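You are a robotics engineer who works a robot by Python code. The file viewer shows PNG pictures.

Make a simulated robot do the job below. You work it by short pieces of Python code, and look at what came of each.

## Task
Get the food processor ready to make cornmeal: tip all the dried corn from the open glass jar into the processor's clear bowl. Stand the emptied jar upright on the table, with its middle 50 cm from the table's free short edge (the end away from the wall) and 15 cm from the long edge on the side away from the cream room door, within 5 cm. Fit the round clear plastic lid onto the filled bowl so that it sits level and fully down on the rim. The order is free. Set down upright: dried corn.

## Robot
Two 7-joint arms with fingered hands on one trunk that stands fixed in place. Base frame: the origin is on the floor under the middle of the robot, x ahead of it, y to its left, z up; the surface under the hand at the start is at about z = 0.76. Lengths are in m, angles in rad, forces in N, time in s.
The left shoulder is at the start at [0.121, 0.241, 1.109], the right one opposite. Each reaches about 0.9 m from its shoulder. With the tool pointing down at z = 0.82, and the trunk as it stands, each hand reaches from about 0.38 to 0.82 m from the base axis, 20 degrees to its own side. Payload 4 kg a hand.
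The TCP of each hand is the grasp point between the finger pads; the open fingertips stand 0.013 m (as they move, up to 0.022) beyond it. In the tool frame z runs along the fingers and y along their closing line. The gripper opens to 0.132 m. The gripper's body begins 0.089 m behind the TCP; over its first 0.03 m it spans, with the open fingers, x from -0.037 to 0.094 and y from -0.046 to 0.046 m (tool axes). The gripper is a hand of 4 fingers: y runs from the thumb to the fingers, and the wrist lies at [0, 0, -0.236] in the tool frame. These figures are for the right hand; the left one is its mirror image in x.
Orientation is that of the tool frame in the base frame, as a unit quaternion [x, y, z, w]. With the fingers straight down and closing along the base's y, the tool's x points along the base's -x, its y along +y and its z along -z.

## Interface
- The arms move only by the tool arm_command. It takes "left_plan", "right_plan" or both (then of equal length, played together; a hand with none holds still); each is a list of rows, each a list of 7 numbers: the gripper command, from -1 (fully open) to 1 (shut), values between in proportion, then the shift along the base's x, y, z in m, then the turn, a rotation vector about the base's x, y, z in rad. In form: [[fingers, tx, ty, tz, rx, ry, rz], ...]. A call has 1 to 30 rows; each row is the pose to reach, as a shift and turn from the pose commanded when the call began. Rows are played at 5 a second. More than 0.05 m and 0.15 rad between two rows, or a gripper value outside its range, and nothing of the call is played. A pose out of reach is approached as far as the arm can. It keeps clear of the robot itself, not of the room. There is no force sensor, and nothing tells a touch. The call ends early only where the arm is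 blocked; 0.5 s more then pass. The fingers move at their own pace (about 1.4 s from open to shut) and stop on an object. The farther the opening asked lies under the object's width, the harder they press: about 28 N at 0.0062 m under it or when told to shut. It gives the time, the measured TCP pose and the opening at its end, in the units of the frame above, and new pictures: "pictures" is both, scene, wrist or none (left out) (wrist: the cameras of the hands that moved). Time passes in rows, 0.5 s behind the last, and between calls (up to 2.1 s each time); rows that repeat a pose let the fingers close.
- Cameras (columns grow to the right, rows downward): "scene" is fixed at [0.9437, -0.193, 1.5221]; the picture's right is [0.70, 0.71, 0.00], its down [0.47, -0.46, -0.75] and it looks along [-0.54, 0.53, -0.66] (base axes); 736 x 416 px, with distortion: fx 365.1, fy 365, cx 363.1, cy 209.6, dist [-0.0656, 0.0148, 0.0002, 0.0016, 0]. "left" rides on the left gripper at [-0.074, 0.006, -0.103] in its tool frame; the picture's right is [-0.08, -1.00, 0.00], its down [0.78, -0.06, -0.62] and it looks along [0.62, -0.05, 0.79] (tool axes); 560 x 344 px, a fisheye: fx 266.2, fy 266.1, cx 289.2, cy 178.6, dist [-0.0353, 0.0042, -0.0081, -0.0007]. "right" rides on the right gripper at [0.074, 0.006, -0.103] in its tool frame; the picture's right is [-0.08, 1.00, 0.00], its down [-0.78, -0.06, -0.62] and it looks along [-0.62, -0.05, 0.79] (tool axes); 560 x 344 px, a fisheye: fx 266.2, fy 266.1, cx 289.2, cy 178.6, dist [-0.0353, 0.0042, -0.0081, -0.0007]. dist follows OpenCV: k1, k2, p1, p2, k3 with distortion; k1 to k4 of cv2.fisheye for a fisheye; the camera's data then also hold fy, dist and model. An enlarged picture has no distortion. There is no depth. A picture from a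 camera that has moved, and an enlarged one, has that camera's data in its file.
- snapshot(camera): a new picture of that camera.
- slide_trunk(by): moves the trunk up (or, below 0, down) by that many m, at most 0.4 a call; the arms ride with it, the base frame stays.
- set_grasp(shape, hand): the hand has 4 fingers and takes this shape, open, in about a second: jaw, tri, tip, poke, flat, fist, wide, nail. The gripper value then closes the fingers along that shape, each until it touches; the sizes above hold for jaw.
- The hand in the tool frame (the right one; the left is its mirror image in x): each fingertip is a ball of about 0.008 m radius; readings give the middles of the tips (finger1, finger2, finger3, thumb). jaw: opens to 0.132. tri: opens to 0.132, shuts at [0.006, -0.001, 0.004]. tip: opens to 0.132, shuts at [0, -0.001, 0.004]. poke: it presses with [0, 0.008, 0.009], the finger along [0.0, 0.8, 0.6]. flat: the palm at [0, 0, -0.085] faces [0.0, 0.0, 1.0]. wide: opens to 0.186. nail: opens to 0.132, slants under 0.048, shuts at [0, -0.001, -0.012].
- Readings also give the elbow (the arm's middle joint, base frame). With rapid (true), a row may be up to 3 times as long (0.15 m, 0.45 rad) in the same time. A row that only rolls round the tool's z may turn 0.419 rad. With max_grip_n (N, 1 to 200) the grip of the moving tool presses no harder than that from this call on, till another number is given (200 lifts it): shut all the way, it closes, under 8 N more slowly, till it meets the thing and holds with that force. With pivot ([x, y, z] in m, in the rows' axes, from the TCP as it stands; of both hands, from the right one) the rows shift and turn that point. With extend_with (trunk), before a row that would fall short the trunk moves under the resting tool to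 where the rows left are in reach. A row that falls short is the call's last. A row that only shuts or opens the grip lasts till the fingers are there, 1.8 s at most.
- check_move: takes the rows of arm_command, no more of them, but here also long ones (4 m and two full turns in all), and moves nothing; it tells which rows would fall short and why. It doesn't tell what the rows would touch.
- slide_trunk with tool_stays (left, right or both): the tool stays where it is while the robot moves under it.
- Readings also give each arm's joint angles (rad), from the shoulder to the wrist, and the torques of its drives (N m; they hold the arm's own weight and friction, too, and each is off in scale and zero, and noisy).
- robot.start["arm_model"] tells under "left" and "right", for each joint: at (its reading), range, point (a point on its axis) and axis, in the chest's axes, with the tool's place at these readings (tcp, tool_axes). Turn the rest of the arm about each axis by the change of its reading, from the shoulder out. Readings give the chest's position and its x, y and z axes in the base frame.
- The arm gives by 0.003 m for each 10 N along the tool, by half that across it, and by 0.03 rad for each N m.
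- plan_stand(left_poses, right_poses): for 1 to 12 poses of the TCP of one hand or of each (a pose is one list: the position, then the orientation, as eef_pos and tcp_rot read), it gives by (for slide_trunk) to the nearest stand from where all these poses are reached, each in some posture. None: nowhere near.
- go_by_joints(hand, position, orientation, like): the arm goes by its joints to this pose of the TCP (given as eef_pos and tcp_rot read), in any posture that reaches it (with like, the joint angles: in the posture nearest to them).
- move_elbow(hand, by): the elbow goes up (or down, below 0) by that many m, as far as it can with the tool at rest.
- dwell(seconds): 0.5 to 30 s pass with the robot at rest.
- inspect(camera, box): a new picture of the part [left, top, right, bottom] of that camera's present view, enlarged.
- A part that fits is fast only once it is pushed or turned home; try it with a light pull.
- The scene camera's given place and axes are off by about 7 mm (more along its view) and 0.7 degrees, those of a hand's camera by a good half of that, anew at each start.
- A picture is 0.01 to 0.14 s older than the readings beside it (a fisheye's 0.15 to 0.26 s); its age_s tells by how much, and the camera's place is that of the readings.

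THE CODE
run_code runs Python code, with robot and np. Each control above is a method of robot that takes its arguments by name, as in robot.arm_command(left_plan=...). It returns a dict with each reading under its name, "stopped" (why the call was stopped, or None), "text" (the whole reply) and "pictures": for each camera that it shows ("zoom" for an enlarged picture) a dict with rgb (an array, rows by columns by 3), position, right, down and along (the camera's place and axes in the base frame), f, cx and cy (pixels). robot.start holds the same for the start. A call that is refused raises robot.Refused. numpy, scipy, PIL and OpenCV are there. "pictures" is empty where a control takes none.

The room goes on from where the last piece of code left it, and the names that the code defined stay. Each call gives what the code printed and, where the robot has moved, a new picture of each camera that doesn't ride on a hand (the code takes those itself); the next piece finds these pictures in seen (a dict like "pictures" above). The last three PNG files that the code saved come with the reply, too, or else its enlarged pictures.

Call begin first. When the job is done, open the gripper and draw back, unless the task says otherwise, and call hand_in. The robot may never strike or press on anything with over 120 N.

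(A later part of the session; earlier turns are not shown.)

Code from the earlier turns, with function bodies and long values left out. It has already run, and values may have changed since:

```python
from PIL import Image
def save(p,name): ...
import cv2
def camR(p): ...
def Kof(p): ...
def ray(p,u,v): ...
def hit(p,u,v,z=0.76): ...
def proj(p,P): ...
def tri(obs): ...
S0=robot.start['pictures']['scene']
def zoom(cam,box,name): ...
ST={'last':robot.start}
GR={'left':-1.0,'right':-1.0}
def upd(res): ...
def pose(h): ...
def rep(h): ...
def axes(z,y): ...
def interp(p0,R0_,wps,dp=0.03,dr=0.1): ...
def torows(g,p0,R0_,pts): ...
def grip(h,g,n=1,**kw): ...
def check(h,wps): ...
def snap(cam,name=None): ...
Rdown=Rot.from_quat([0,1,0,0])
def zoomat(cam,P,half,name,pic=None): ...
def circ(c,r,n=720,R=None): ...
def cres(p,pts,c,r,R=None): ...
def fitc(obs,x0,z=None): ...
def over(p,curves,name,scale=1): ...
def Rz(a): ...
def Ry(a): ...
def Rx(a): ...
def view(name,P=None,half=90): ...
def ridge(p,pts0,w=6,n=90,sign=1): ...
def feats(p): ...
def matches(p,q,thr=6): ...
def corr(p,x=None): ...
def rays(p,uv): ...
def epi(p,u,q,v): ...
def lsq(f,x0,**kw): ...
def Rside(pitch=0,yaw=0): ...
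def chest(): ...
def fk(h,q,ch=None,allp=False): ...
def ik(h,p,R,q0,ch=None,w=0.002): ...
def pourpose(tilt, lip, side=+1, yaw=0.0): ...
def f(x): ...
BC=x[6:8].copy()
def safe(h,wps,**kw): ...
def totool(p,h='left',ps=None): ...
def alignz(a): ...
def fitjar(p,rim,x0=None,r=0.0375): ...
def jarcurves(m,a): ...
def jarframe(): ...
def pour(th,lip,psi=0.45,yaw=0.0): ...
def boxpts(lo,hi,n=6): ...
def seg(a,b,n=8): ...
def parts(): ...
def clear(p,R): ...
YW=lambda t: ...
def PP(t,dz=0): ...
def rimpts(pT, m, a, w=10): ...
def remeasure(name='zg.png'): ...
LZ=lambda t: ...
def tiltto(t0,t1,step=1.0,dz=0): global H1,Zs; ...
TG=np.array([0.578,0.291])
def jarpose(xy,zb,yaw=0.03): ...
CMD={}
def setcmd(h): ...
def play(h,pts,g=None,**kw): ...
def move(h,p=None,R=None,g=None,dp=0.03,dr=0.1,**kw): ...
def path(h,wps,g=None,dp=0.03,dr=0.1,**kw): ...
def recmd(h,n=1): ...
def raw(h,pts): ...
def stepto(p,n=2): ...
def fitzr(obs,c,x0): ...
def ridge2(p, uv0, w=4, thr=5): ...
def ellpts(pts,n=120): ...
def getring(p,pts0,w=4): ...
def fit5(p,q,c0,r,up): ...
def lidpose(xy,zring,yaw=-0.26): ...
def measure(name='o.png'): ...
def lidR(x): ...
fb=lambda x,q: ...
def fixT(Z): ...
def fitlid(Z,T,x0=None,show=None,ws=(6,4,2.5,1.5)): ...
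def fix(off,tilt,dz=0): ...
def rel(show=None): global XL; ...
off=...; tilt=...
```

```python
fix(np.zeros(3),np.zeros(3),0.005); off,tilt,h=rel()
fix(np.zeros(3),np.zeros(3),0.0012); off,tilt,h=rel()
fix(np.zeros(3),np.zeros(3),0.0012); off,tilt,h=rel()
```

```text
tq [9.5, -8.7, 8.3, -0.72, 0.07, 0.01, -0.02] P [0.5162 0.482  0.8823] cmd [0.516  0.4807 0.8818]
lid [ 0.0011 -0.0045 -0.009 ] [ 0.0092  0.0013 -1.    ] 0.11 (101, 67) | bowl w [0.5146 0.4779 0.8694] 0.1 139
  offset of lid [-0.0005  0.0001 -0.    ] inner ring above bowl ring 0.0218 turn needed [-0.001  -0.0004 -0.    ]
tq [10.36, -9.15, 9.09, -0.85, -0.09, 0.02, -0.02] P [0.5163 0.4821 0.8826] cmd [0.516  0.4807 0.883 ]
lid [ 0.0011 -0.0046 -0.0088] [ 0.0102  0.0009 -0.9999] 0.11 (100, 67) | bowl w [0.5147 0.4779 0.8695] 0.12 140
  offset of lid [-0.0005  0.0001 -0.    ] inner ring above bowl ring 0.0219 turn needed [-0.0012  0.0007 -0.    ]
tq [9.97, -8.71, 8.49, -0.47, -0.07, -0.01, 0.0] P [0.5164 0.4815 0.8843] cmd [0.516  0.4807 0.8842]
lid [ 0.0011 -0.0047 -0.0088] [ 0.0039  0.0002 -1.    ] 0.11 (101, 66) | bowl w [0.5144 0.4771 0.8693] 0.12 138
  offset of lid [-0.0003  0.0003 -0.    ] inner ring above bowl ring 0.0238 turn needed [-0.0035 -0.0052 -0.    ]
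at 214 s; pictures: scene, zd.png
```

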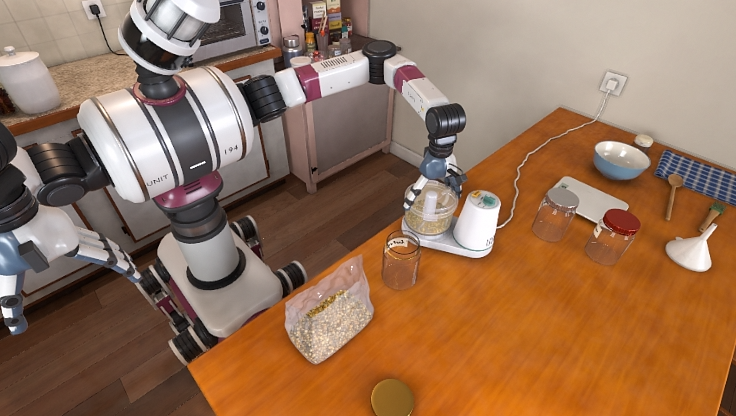

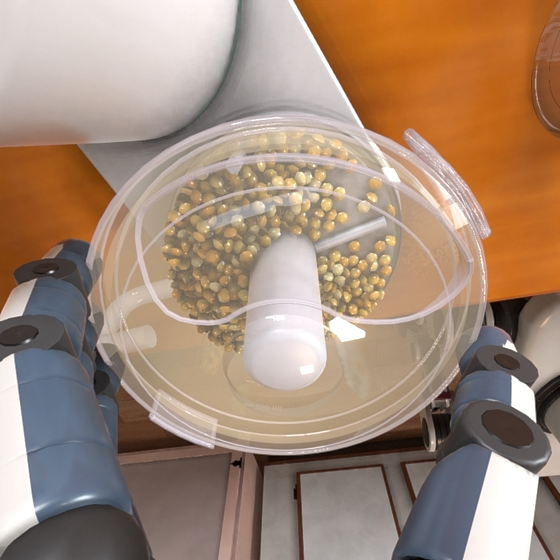

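```python
fix(np.array([-0.0003,0.0001,0]),np.zeros(3),-0.0025); off,tilt,h=rel()
fix(np.zeros(3),np.zeros(3),-0.003); off,tilt,h=rel()
fix(np.zeros(3),np.zeros(3),-0.003); off,tilt,h=rel()
fix(np.zeros(3),np.zeros(3),0.0045); off,tilt,h=rel()
res=grip('left',-0.78,n=3); rep('left'); print(res['left_fingertips'])
off,tilt,h=rel()
Zs=zoom('scene',[395,165,470,225],'zs.png')
```

```text
tq [9.61, -8.32, 7.93, -0.03, 0.29, -0.39, 0.01] P [0.517  0.4814 0.8829] cmd [0.5163 0.4806 0.8817]
lid [ 0.0013 -0.0046 -0.0091] [ 0.0098  0.0016 -1.    ] 0.11 (100, 68) | bowl w [0.5149 0.4775 0.8701] 0.11 139
  offset of lid [-0.0002 -0.0002 -0.    ] inner ring above bowl ring 0.0219 turn needed [-0.0006  0.0001 -0.    ]
tq [7.41, -7.46, 6.02, 0.51, 0.31, -0.39, 0.02] P [0.517  0.4814 0.8824] cmd [0.5163 0.4806 0.8787]
lid [ 0.0013 -0.0045 -0.0095] [ 0.0078  0.0031 -1.    ] 0.11 (100, 66) | bowl w [0.515  0.4775 0.87  ] 0.1 136
  offset of lid [-0.0003 -0.0001 -0.    ] inner ring above bowl ring 0.0218 turn needed [ 0.0006 -0.0002  0.    ]
tq [5.73, -7.38, 4.72, 0.72, 0.4, -0.55, -0.01] P [0.5153 0.4815 0.8812] cmd [0.5163 0.4806 0.8757]
lid [ 0.0013 -0.0044 -0.01  ] [ 0.0061  0.0042 -1.    ] 0.1 (98, 66) | bowl w [0.5132 0.4778 0.8694] 0.16 138
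  offset of lid [-0.0002 -0.0002 -0.    ] inner ring above bowl ring 0.0218 turn needed [-0.0008 -0.0019 -0.    ]
tq [8.04, -8.58, 7.16, -0.27, 0.12, -0.19, 0.01] P [0.5162 0.4805 0.8807] cmd [0.5163 0.4806 0.8802]
lid [ 0.0012 -0.0045 -0.0092] [ 0.0081  0.0023 -1.    ] 0.11 (101, 66) | bowl w [0.5142 0.4767 0.8681] 0.1 139
  offset of lid [-0.0002 -0.0002 -0.    ] inner ring above bowl ring 0.0218 turn needed [-0.0004 -0.0016 -0.    ]
left t 220.9 pos [0.517  0.4813 0.8811] z [-0.0046  0.0107 -0.9999] y [0.2618 0.9651 0.0091] w 0.1645 stop None
   q [2.419, 1.337, 0.904, 1.775, 1.669, 1.456, -1.449] elbow [0.216, 0.5713, 1.1487] tq [9.63, -8.6, 8.07, -0.34, -0.01, 0.01, 0.04]
[[-0.0235, 0.0907, -0.005], [0.0001, 0.0901, -0.0048], [0.0227, 0.0909, -0.0057], [0.0005, -0.093, -0.0086]]
lid [ 0.0013 -0.0045 -0.0105] [ 0.0101  0.003  -0.9999] 0.11 (98, 68) | bowl w [0.515  0.4775 0.8697] 0.11 140
  offset of lid [-0.0003 -0.0002 -0.    ] inner ring above bowl ring 0.0219 turn needed [-0.0012  0.0004 -0.    ]
at 221 s; pictures: scene, zd.png, zs.png
```

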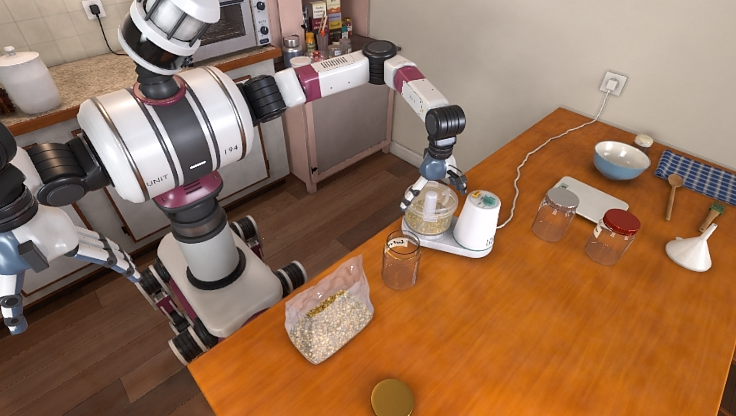

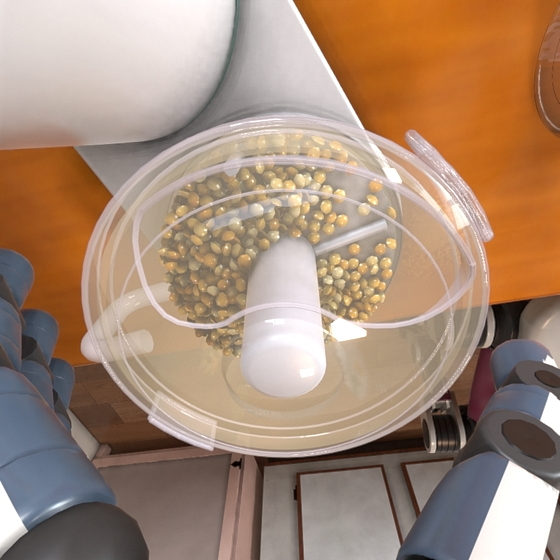

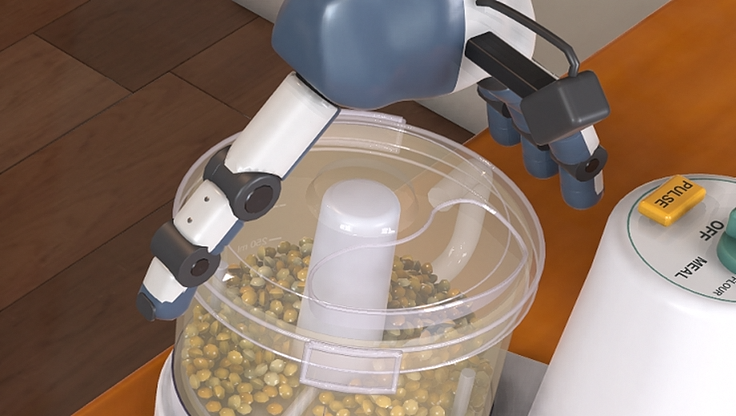

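```python
cc,Rc=CMD['left']
res=move('left',cc+[0,0,0.08],dp=0.008); rep('left')
res=upd(robot.set_grasp(shape='jaw',hand='left')); GR['left']=-1
res=grip('left',0.85,n=3,max_grip_n=200); print(res['left_gripper_width'],res['left_fingertips'])
Rp=Rz(-0.26)*Rdown; pc=np.r_[BC+[-0.0003,0.0],0]
res=safe('left',[(pc+[0,0,0.94],Rp),(pc+[0,0,0.926],Rp)],dp=0.008); rep('left')
ZP0=zoom('scene',[395,165,470,225],'zp0.png')
for z_ in np.arange(0.923,0.898,-0.002):
    res=stepto(pc+[0,0,z_]); tq=res['left_joint torques']
    if tq[2]<6.6 or abs(tq[4])>0.7 or abs(tq[5])>0.7: print('contact',z_); break
ZP1=zoom('scene',[395,165,470,225],'zp1.png')
```

```text
left t 223.3 pos [0.5157 0.4812 0.962 ] z [-0.0046  0.0107 -0.9999] y [0.2618 0.9651 0.0091] w 0.164 stop None
   q [2.553, 1.319, 0.97, 1.742, 1.742, 1.644, -1.461] elbow [0.2125, 0.5674, 1.1696] tq [9.29, -10.52, 7.77, -1.17, 0.0, -0.04, -0.01]
0.0095 [[-0.0234, 0.0122, 0.0049], [0.0, 0.0121, 0.0046], [0.0228, 0.0121, 0.0044], [0.0, -0.0132, 0.0024]]
left t 228.9 pos [0.5144 0.4781 0.9266] z [ 0.0028  0.0057 -1.    ] y [0.2637 0.9646 0.0062] w 0.0096 stop None
   q [2.506, 1.339, 0.937, 1.775, 1.71, 1.562, -1.449] elbow [0.208, 0.5733, 1.1609] tq [9.2, -8.76, 8.01, -0.4, -0.08, -0.11, -0.01]
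err [-0.001   0.0003  0.0001  0.0077 -0.003  -0.0068] stop None
  P [0.5138 0.4786 0.9231] tq [8.89, -9.71, 8.05, -0.85, 0.07, -0.09, 0.03] 0.0096
err [ 0.0004  0.0008  0.0002  0.0077 -0.003  -0.0068] stop None
  P [0.5152 0.4791 0.9212] tq [8.49, -8.47, 7.11, -0.56, -0.07, -0.18, -0.05] 0.0096
err [ 0.0003  0.0004  0.002   0.0057 -0.0028 -0.0068] stop None
  P [0.5151 0.4787 0.921 ] tq [6.52, -8.69, 5.81, -0.57, -0.05, -0.2, 0.05] 0.0099
contact 0.919
at 231 s; pictures: scene, zp0.png, zp1.png
```

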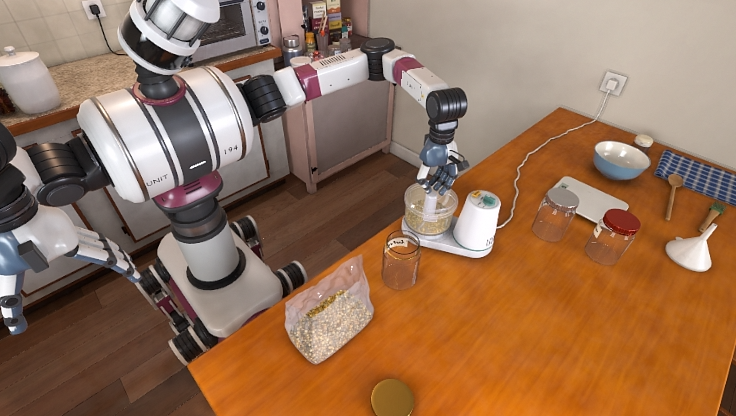

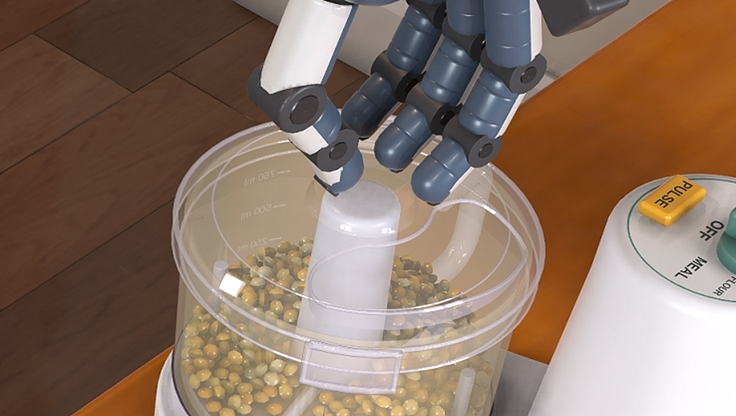

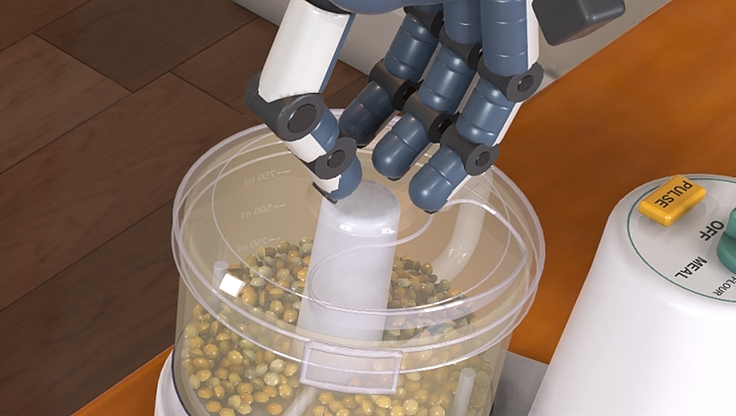

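```python
for z_ in (0.917,0.915,0.913,0.911):
    res=stepto(pc+[0,0,z_]); tq=res['left_joint torques']
    if tq[2]<0.5 or abs(tq[4])>1.5 or abs(tq[5])>1.5: break
ZP2=zoom('scene',[395,165,470,225],'zp2.png')
res=raw('left',interp(*CMD['left'],[(pc+[0,0,0.926],Rp)],0.003)); upd(robot.dwell(seconds=0.5))
ZP3=zoom('scene',[395,165,470,225],'zp3.png')
def shift(a,b,box):
    l,t,r_,b_=box; A=cv2.cvtColor(a['rgb'],cv2.COLOR_RGB2GRAY)[t:b_,l:r_].astype(np.float32); B_=cv2.cvtColor(b['rgb'],cv2.COLOR_RGB2GRAY)[t:b_,l:r_].astype(np.float32)
    return cv2.phaseCorrelate(A,B_,cv2.createHanningWindow(A.shape[::-1],cv2.CV_32F))
for b in (ZP2,ZP3): print('lid edge',shift(ZP0,b,(480,170,560,290)),'tower',shift(ZP0,b,(620,170,730,300)))
Image.fromarray(cv2.addWeighted(ZP0['rgb'],0.5,ZP3['rgb'],0.5,0)).save('o.png')
```

```text
err [-0.0007 -0.0011  0.0044  0.0034 -0.0045 -0.0088] stop None
  P [0.5141 0.4772 0.9214] tq [5.22, -8.37, 4.46, -0.27, 0.19, -0.32, 0.03] 0.0102
err [-0.0006 -0.0009  0.0063  0.0037 -0.0025 -0.0088] stop None
  P [0.5142 0.4774 0.9213] tq [3.54, -8.0, 3.06, -0.49, -0.14, -1.12, -0.02] 0.0105
err [-0.0006 -0.0011  0.0084  0.0015 -0.0042 -0.0088] stop None
  P [0.5142 0.4772 0.9214] tq [3.52, -7.96, 2.82, 0.16, -0.01, -0.83, 0.04] 0.0102
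err [-0.0006 -0.0011  0.0106  0.0032 -0.0065 -0.0088] stop None
  P [0.5142 0.4772 0.9216] tq [1.15, -7.17, 0.5, -0.05, -0.06, -1.08, 0.03] 0.0091
err [ 0.0004  0.001   0.0002  0.0034 -0.0045 -0.0068] stop None
lid edge ((0.050849723752563136, 0.17579064397442323), 1.0062394946813584) tower ((0.003024328588367098, 0.5208877808579473), 0.9398076469515577)
lid edge ((-0.34464641163913257, -0.08181714399626117), 1.0359210991859436) tower ((0.012150426228494382, 0.4999732715423022), 0.9468818483823611)
at 235 s; pictures: scene, zp2.png, zp3.png, o.png
```

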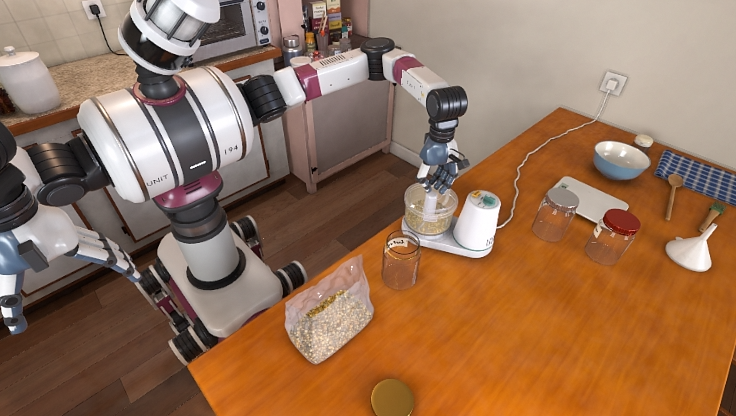

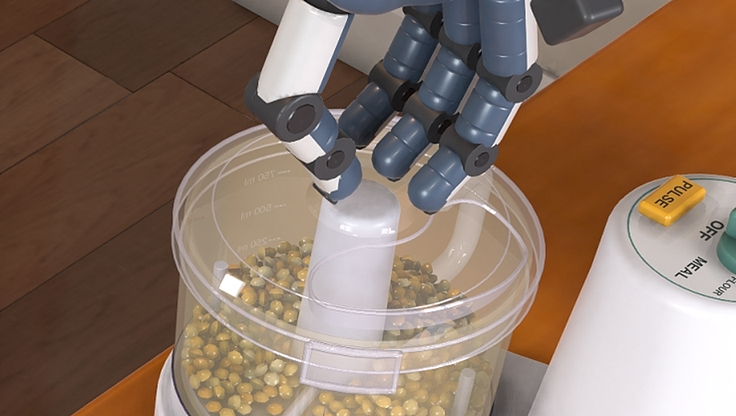

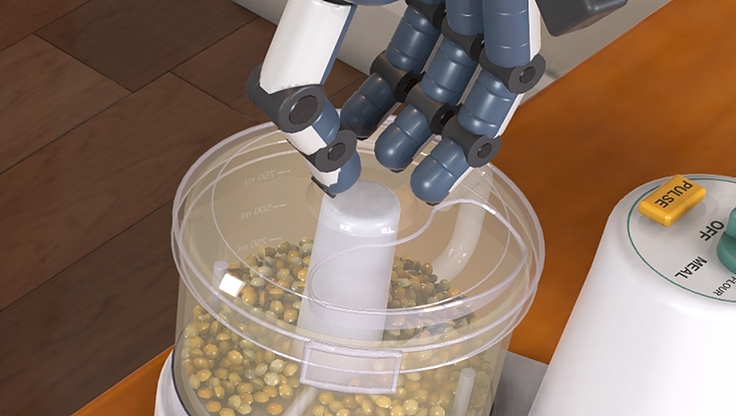

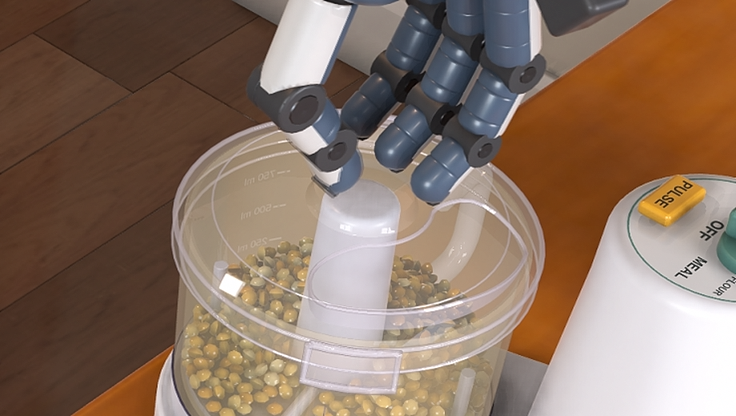

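```python
res=safe('left',[(pc+[0,0,1.02],Rp)],dp=0.02)
res=grip('left',-1,n=2)
res=safe('left',[([0.58,0.47,1.03],Rdown)]); upd(robot.dwell(seconds=0.7))
VF=view('vf',[0.515,0.478,0.88],85); W=corr(VF['zoom'])
ql=getring(VF['zoom'],proj(W,circ(np.r_[0.5145,0.4778,0.8922],0.0576,24)),4); print('lid ring',fit5(W,ql,[0.5145,0.4778,0.892],0.0576,[0,0,1]))
res=safe('left',[([0.63,0.30,1.05],Rdown)]); upd(robot.dwell(seconds=0.7)); rep('left')
VG=view('vg',[0.578,0.291,0.84],70); W=corr(VG['zoom'])
over(W,[circ(np.r_[TG,0.892],0.0375,60),circ(np.r_[TG,0.761],0.043,60)],'vg.png')
over(corr(VG['raw']),[seg([0.428,-0.209,0.761],[0.9,-0.209,0.761],40),seg([0.428,-0.209,0.761],[0.428,0.9,0.761],90)],'o.png',2)
save(VF['zoom'],'vf.png')
```

```text
lid ring (array([0.5136, 0.4782, 0.8908]), array([-0.0043, -0.0046,  1.    ]), np.float64(0.25532267669695613), 109)
left t 243.2 pos [0.6286 0.3008 1.0514] z [ 0.     0.004 -1.   ] y [0.004 1.    0.004] w 0.1321 stop None
   q [2.47, 0.73, 1.096, 1.41, 2.018, 1.618, -0.997] elbow [0.3486, 0.4517, 1.259] tq [15.11, -5.06, 7.0, -2.63, 0.01, 0.05, 0.05]
at 243 s; pictures: scene, vg.png, o.png, vf.png
```

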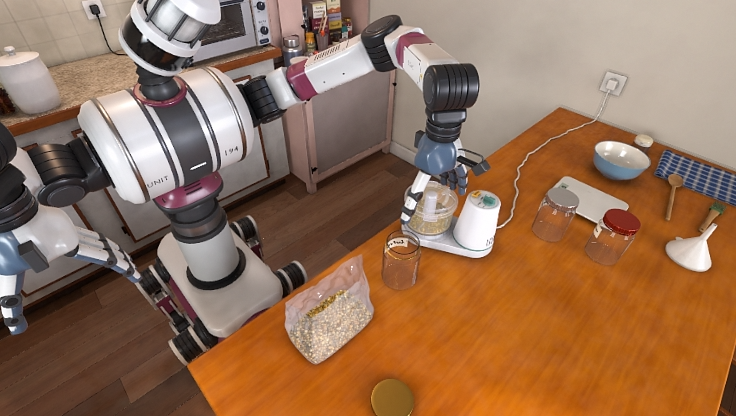

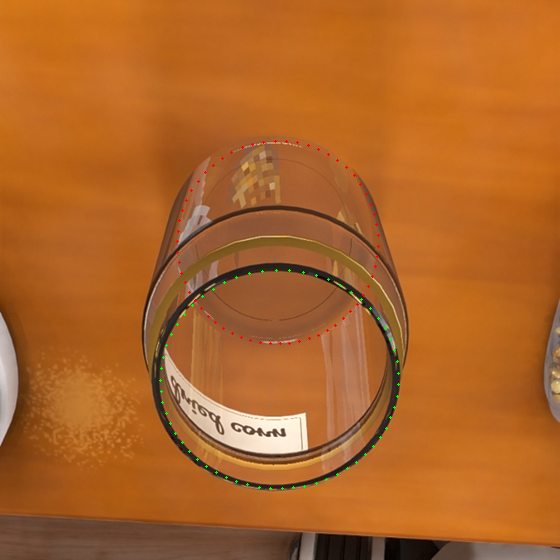

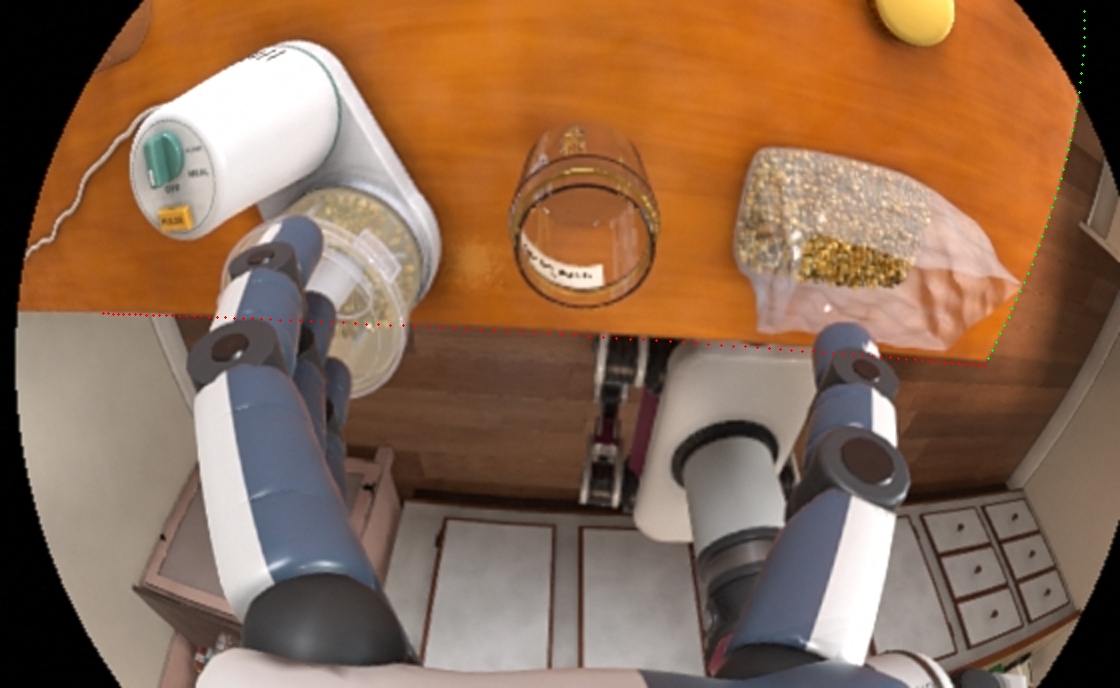

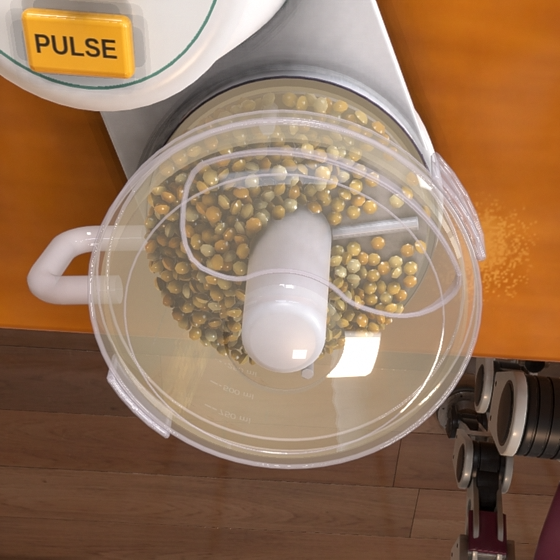

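```python
res=safe('left',[([0.55,0.42,1.13],Rdown),([0.40,0.55,1.15],Rdown)],dp=0.035); upd(robot.dwell(seconds=2)); rep('left')
ZF1=zoom('scene',[365,220,440,300],'zf1.png')
ZF2=zoom('scene',[360,160,520,300],'zf2.png')
Image.fromarray(cv2.addWeighted(snap('scene')['rgb'],0.5,S0['rgb'],0.5,0)).resize((1472,832)).save('o.png')
```

```text
NOT MOVED left hand would fall short: row 7, 8 (row 7: joint 1, 6 at its end (1 is at the shoulder); short by 0.045 m and 0.0 rad; another posture of the arm reaches the last pose; with extend_with the robot looks for a place from which the rows are in reach)
left fingertips at the last pose, as now bent (base frame): [[0.425, 0.624, 1.143], [0.402, 0.624, 1.143], [0.379, 0.624, 1.143], [0.401, 0.474, 1.145]]
left t 245.2 pos [0.6286 0.3009 1.0513] z [ 0.     0.004 -1.   ] y [0.004 1.    0.004] w 0.1321 stop None
   q [2.47, 0.73, 1.096, 1.41, 2.018, 1.618, -0.997] elbow [0.3486, 0.4517, 1.259] tq [15.58, -4.46, 6.97, -2.3, 0.01, 0.01, 0.0]
at 245 s; pictures: scene, zf1.png, zf2.png, o.png
```

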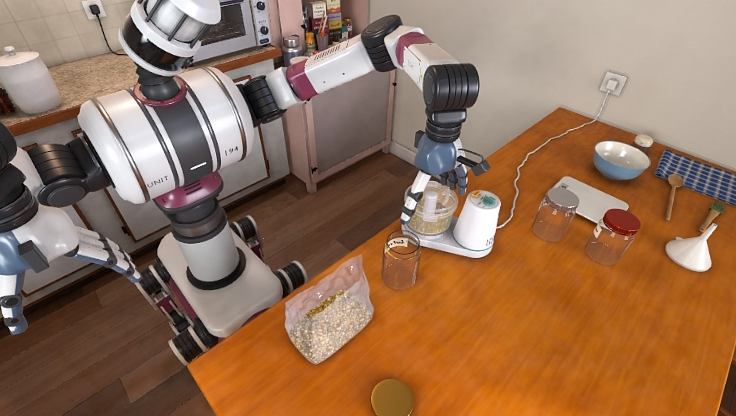

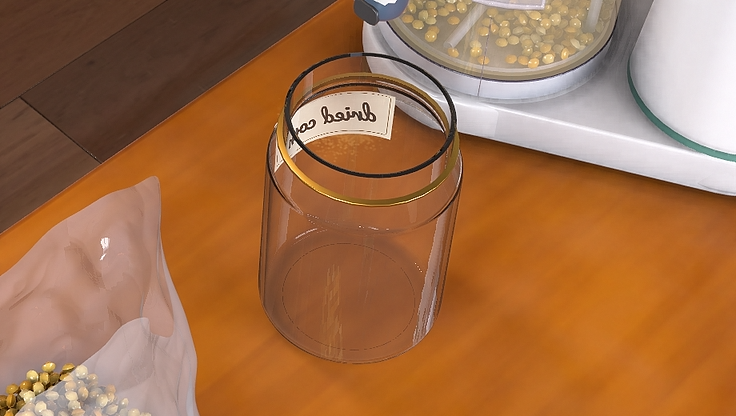

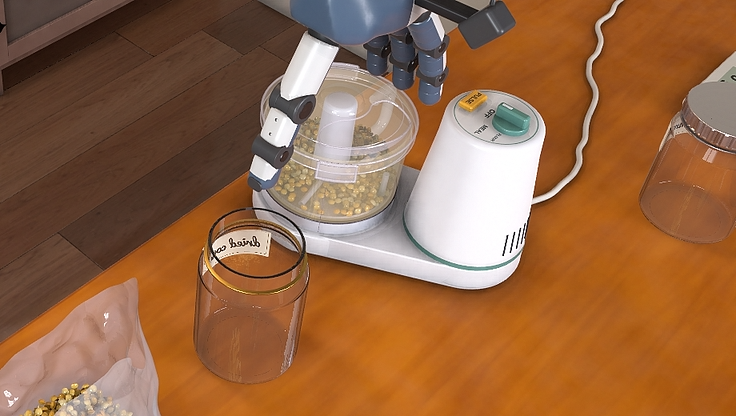

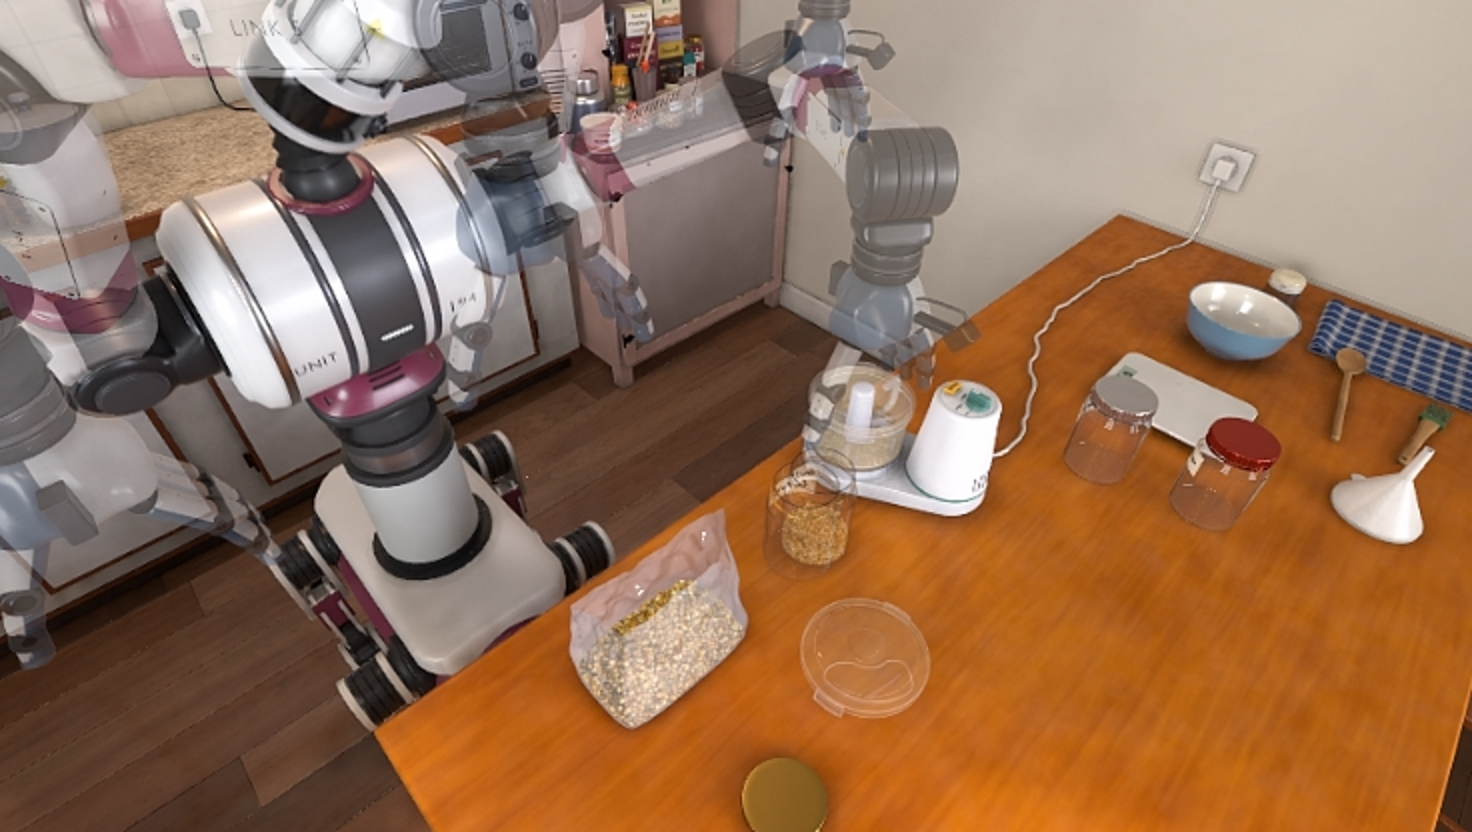

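```python
res=safe('left',[([0.57,0.42,1.13],Rdown),([0.50,0.58,1.13],Rdown)],dp=0.035); upd(robot.dwell(seconds=1.5)); rep('left'); rep('right')
ZF2=zoom('scene',[360,160,520,300],'zf2.png')
```

```text
left t 249.1 pos [0.5013 0.5806 1.1309] z [ 0.     0.004 -1.   ] y [0.006 1.    0.004] w 0.1321 stop None
   q [2.813, 1.199, 1.019, 1.255, 1.761, 2.018, -1.573] elbow [0.2163, 0.5522, 1.226] tq [9.69, -13.13, 6.77, -0.48, -0.03, -0.01, 0.05]
right t 249.1 pos [ 0.4486 -0.2792  1.0999] z [-0.004  0.002 -1.   ] y [0.    1.    0.002] w 0.1317 stop None
   q [2.964, 0.955, 0.923, 2.025, -0.911, -1.634, -0.689] elbow [0.2328, -0.5099, 1.298] tq [11.05, -7.43, 6.34, -4.08, 0.03, 0.03, 0.1]
at 249 s; pictures: scene, zf2.png
```

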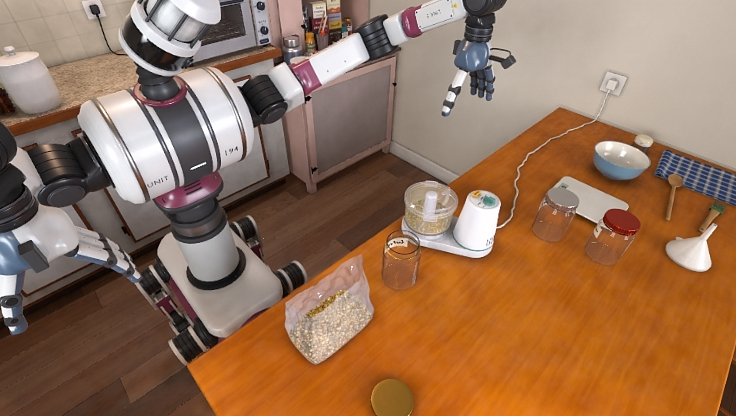

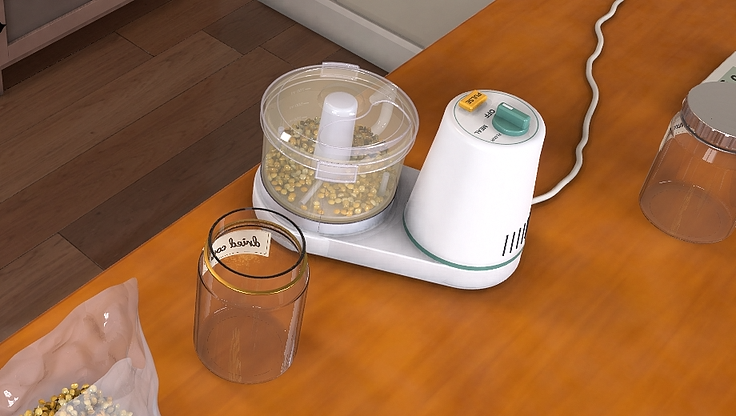

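Request:
hand_in()

```text
Handed in.
```

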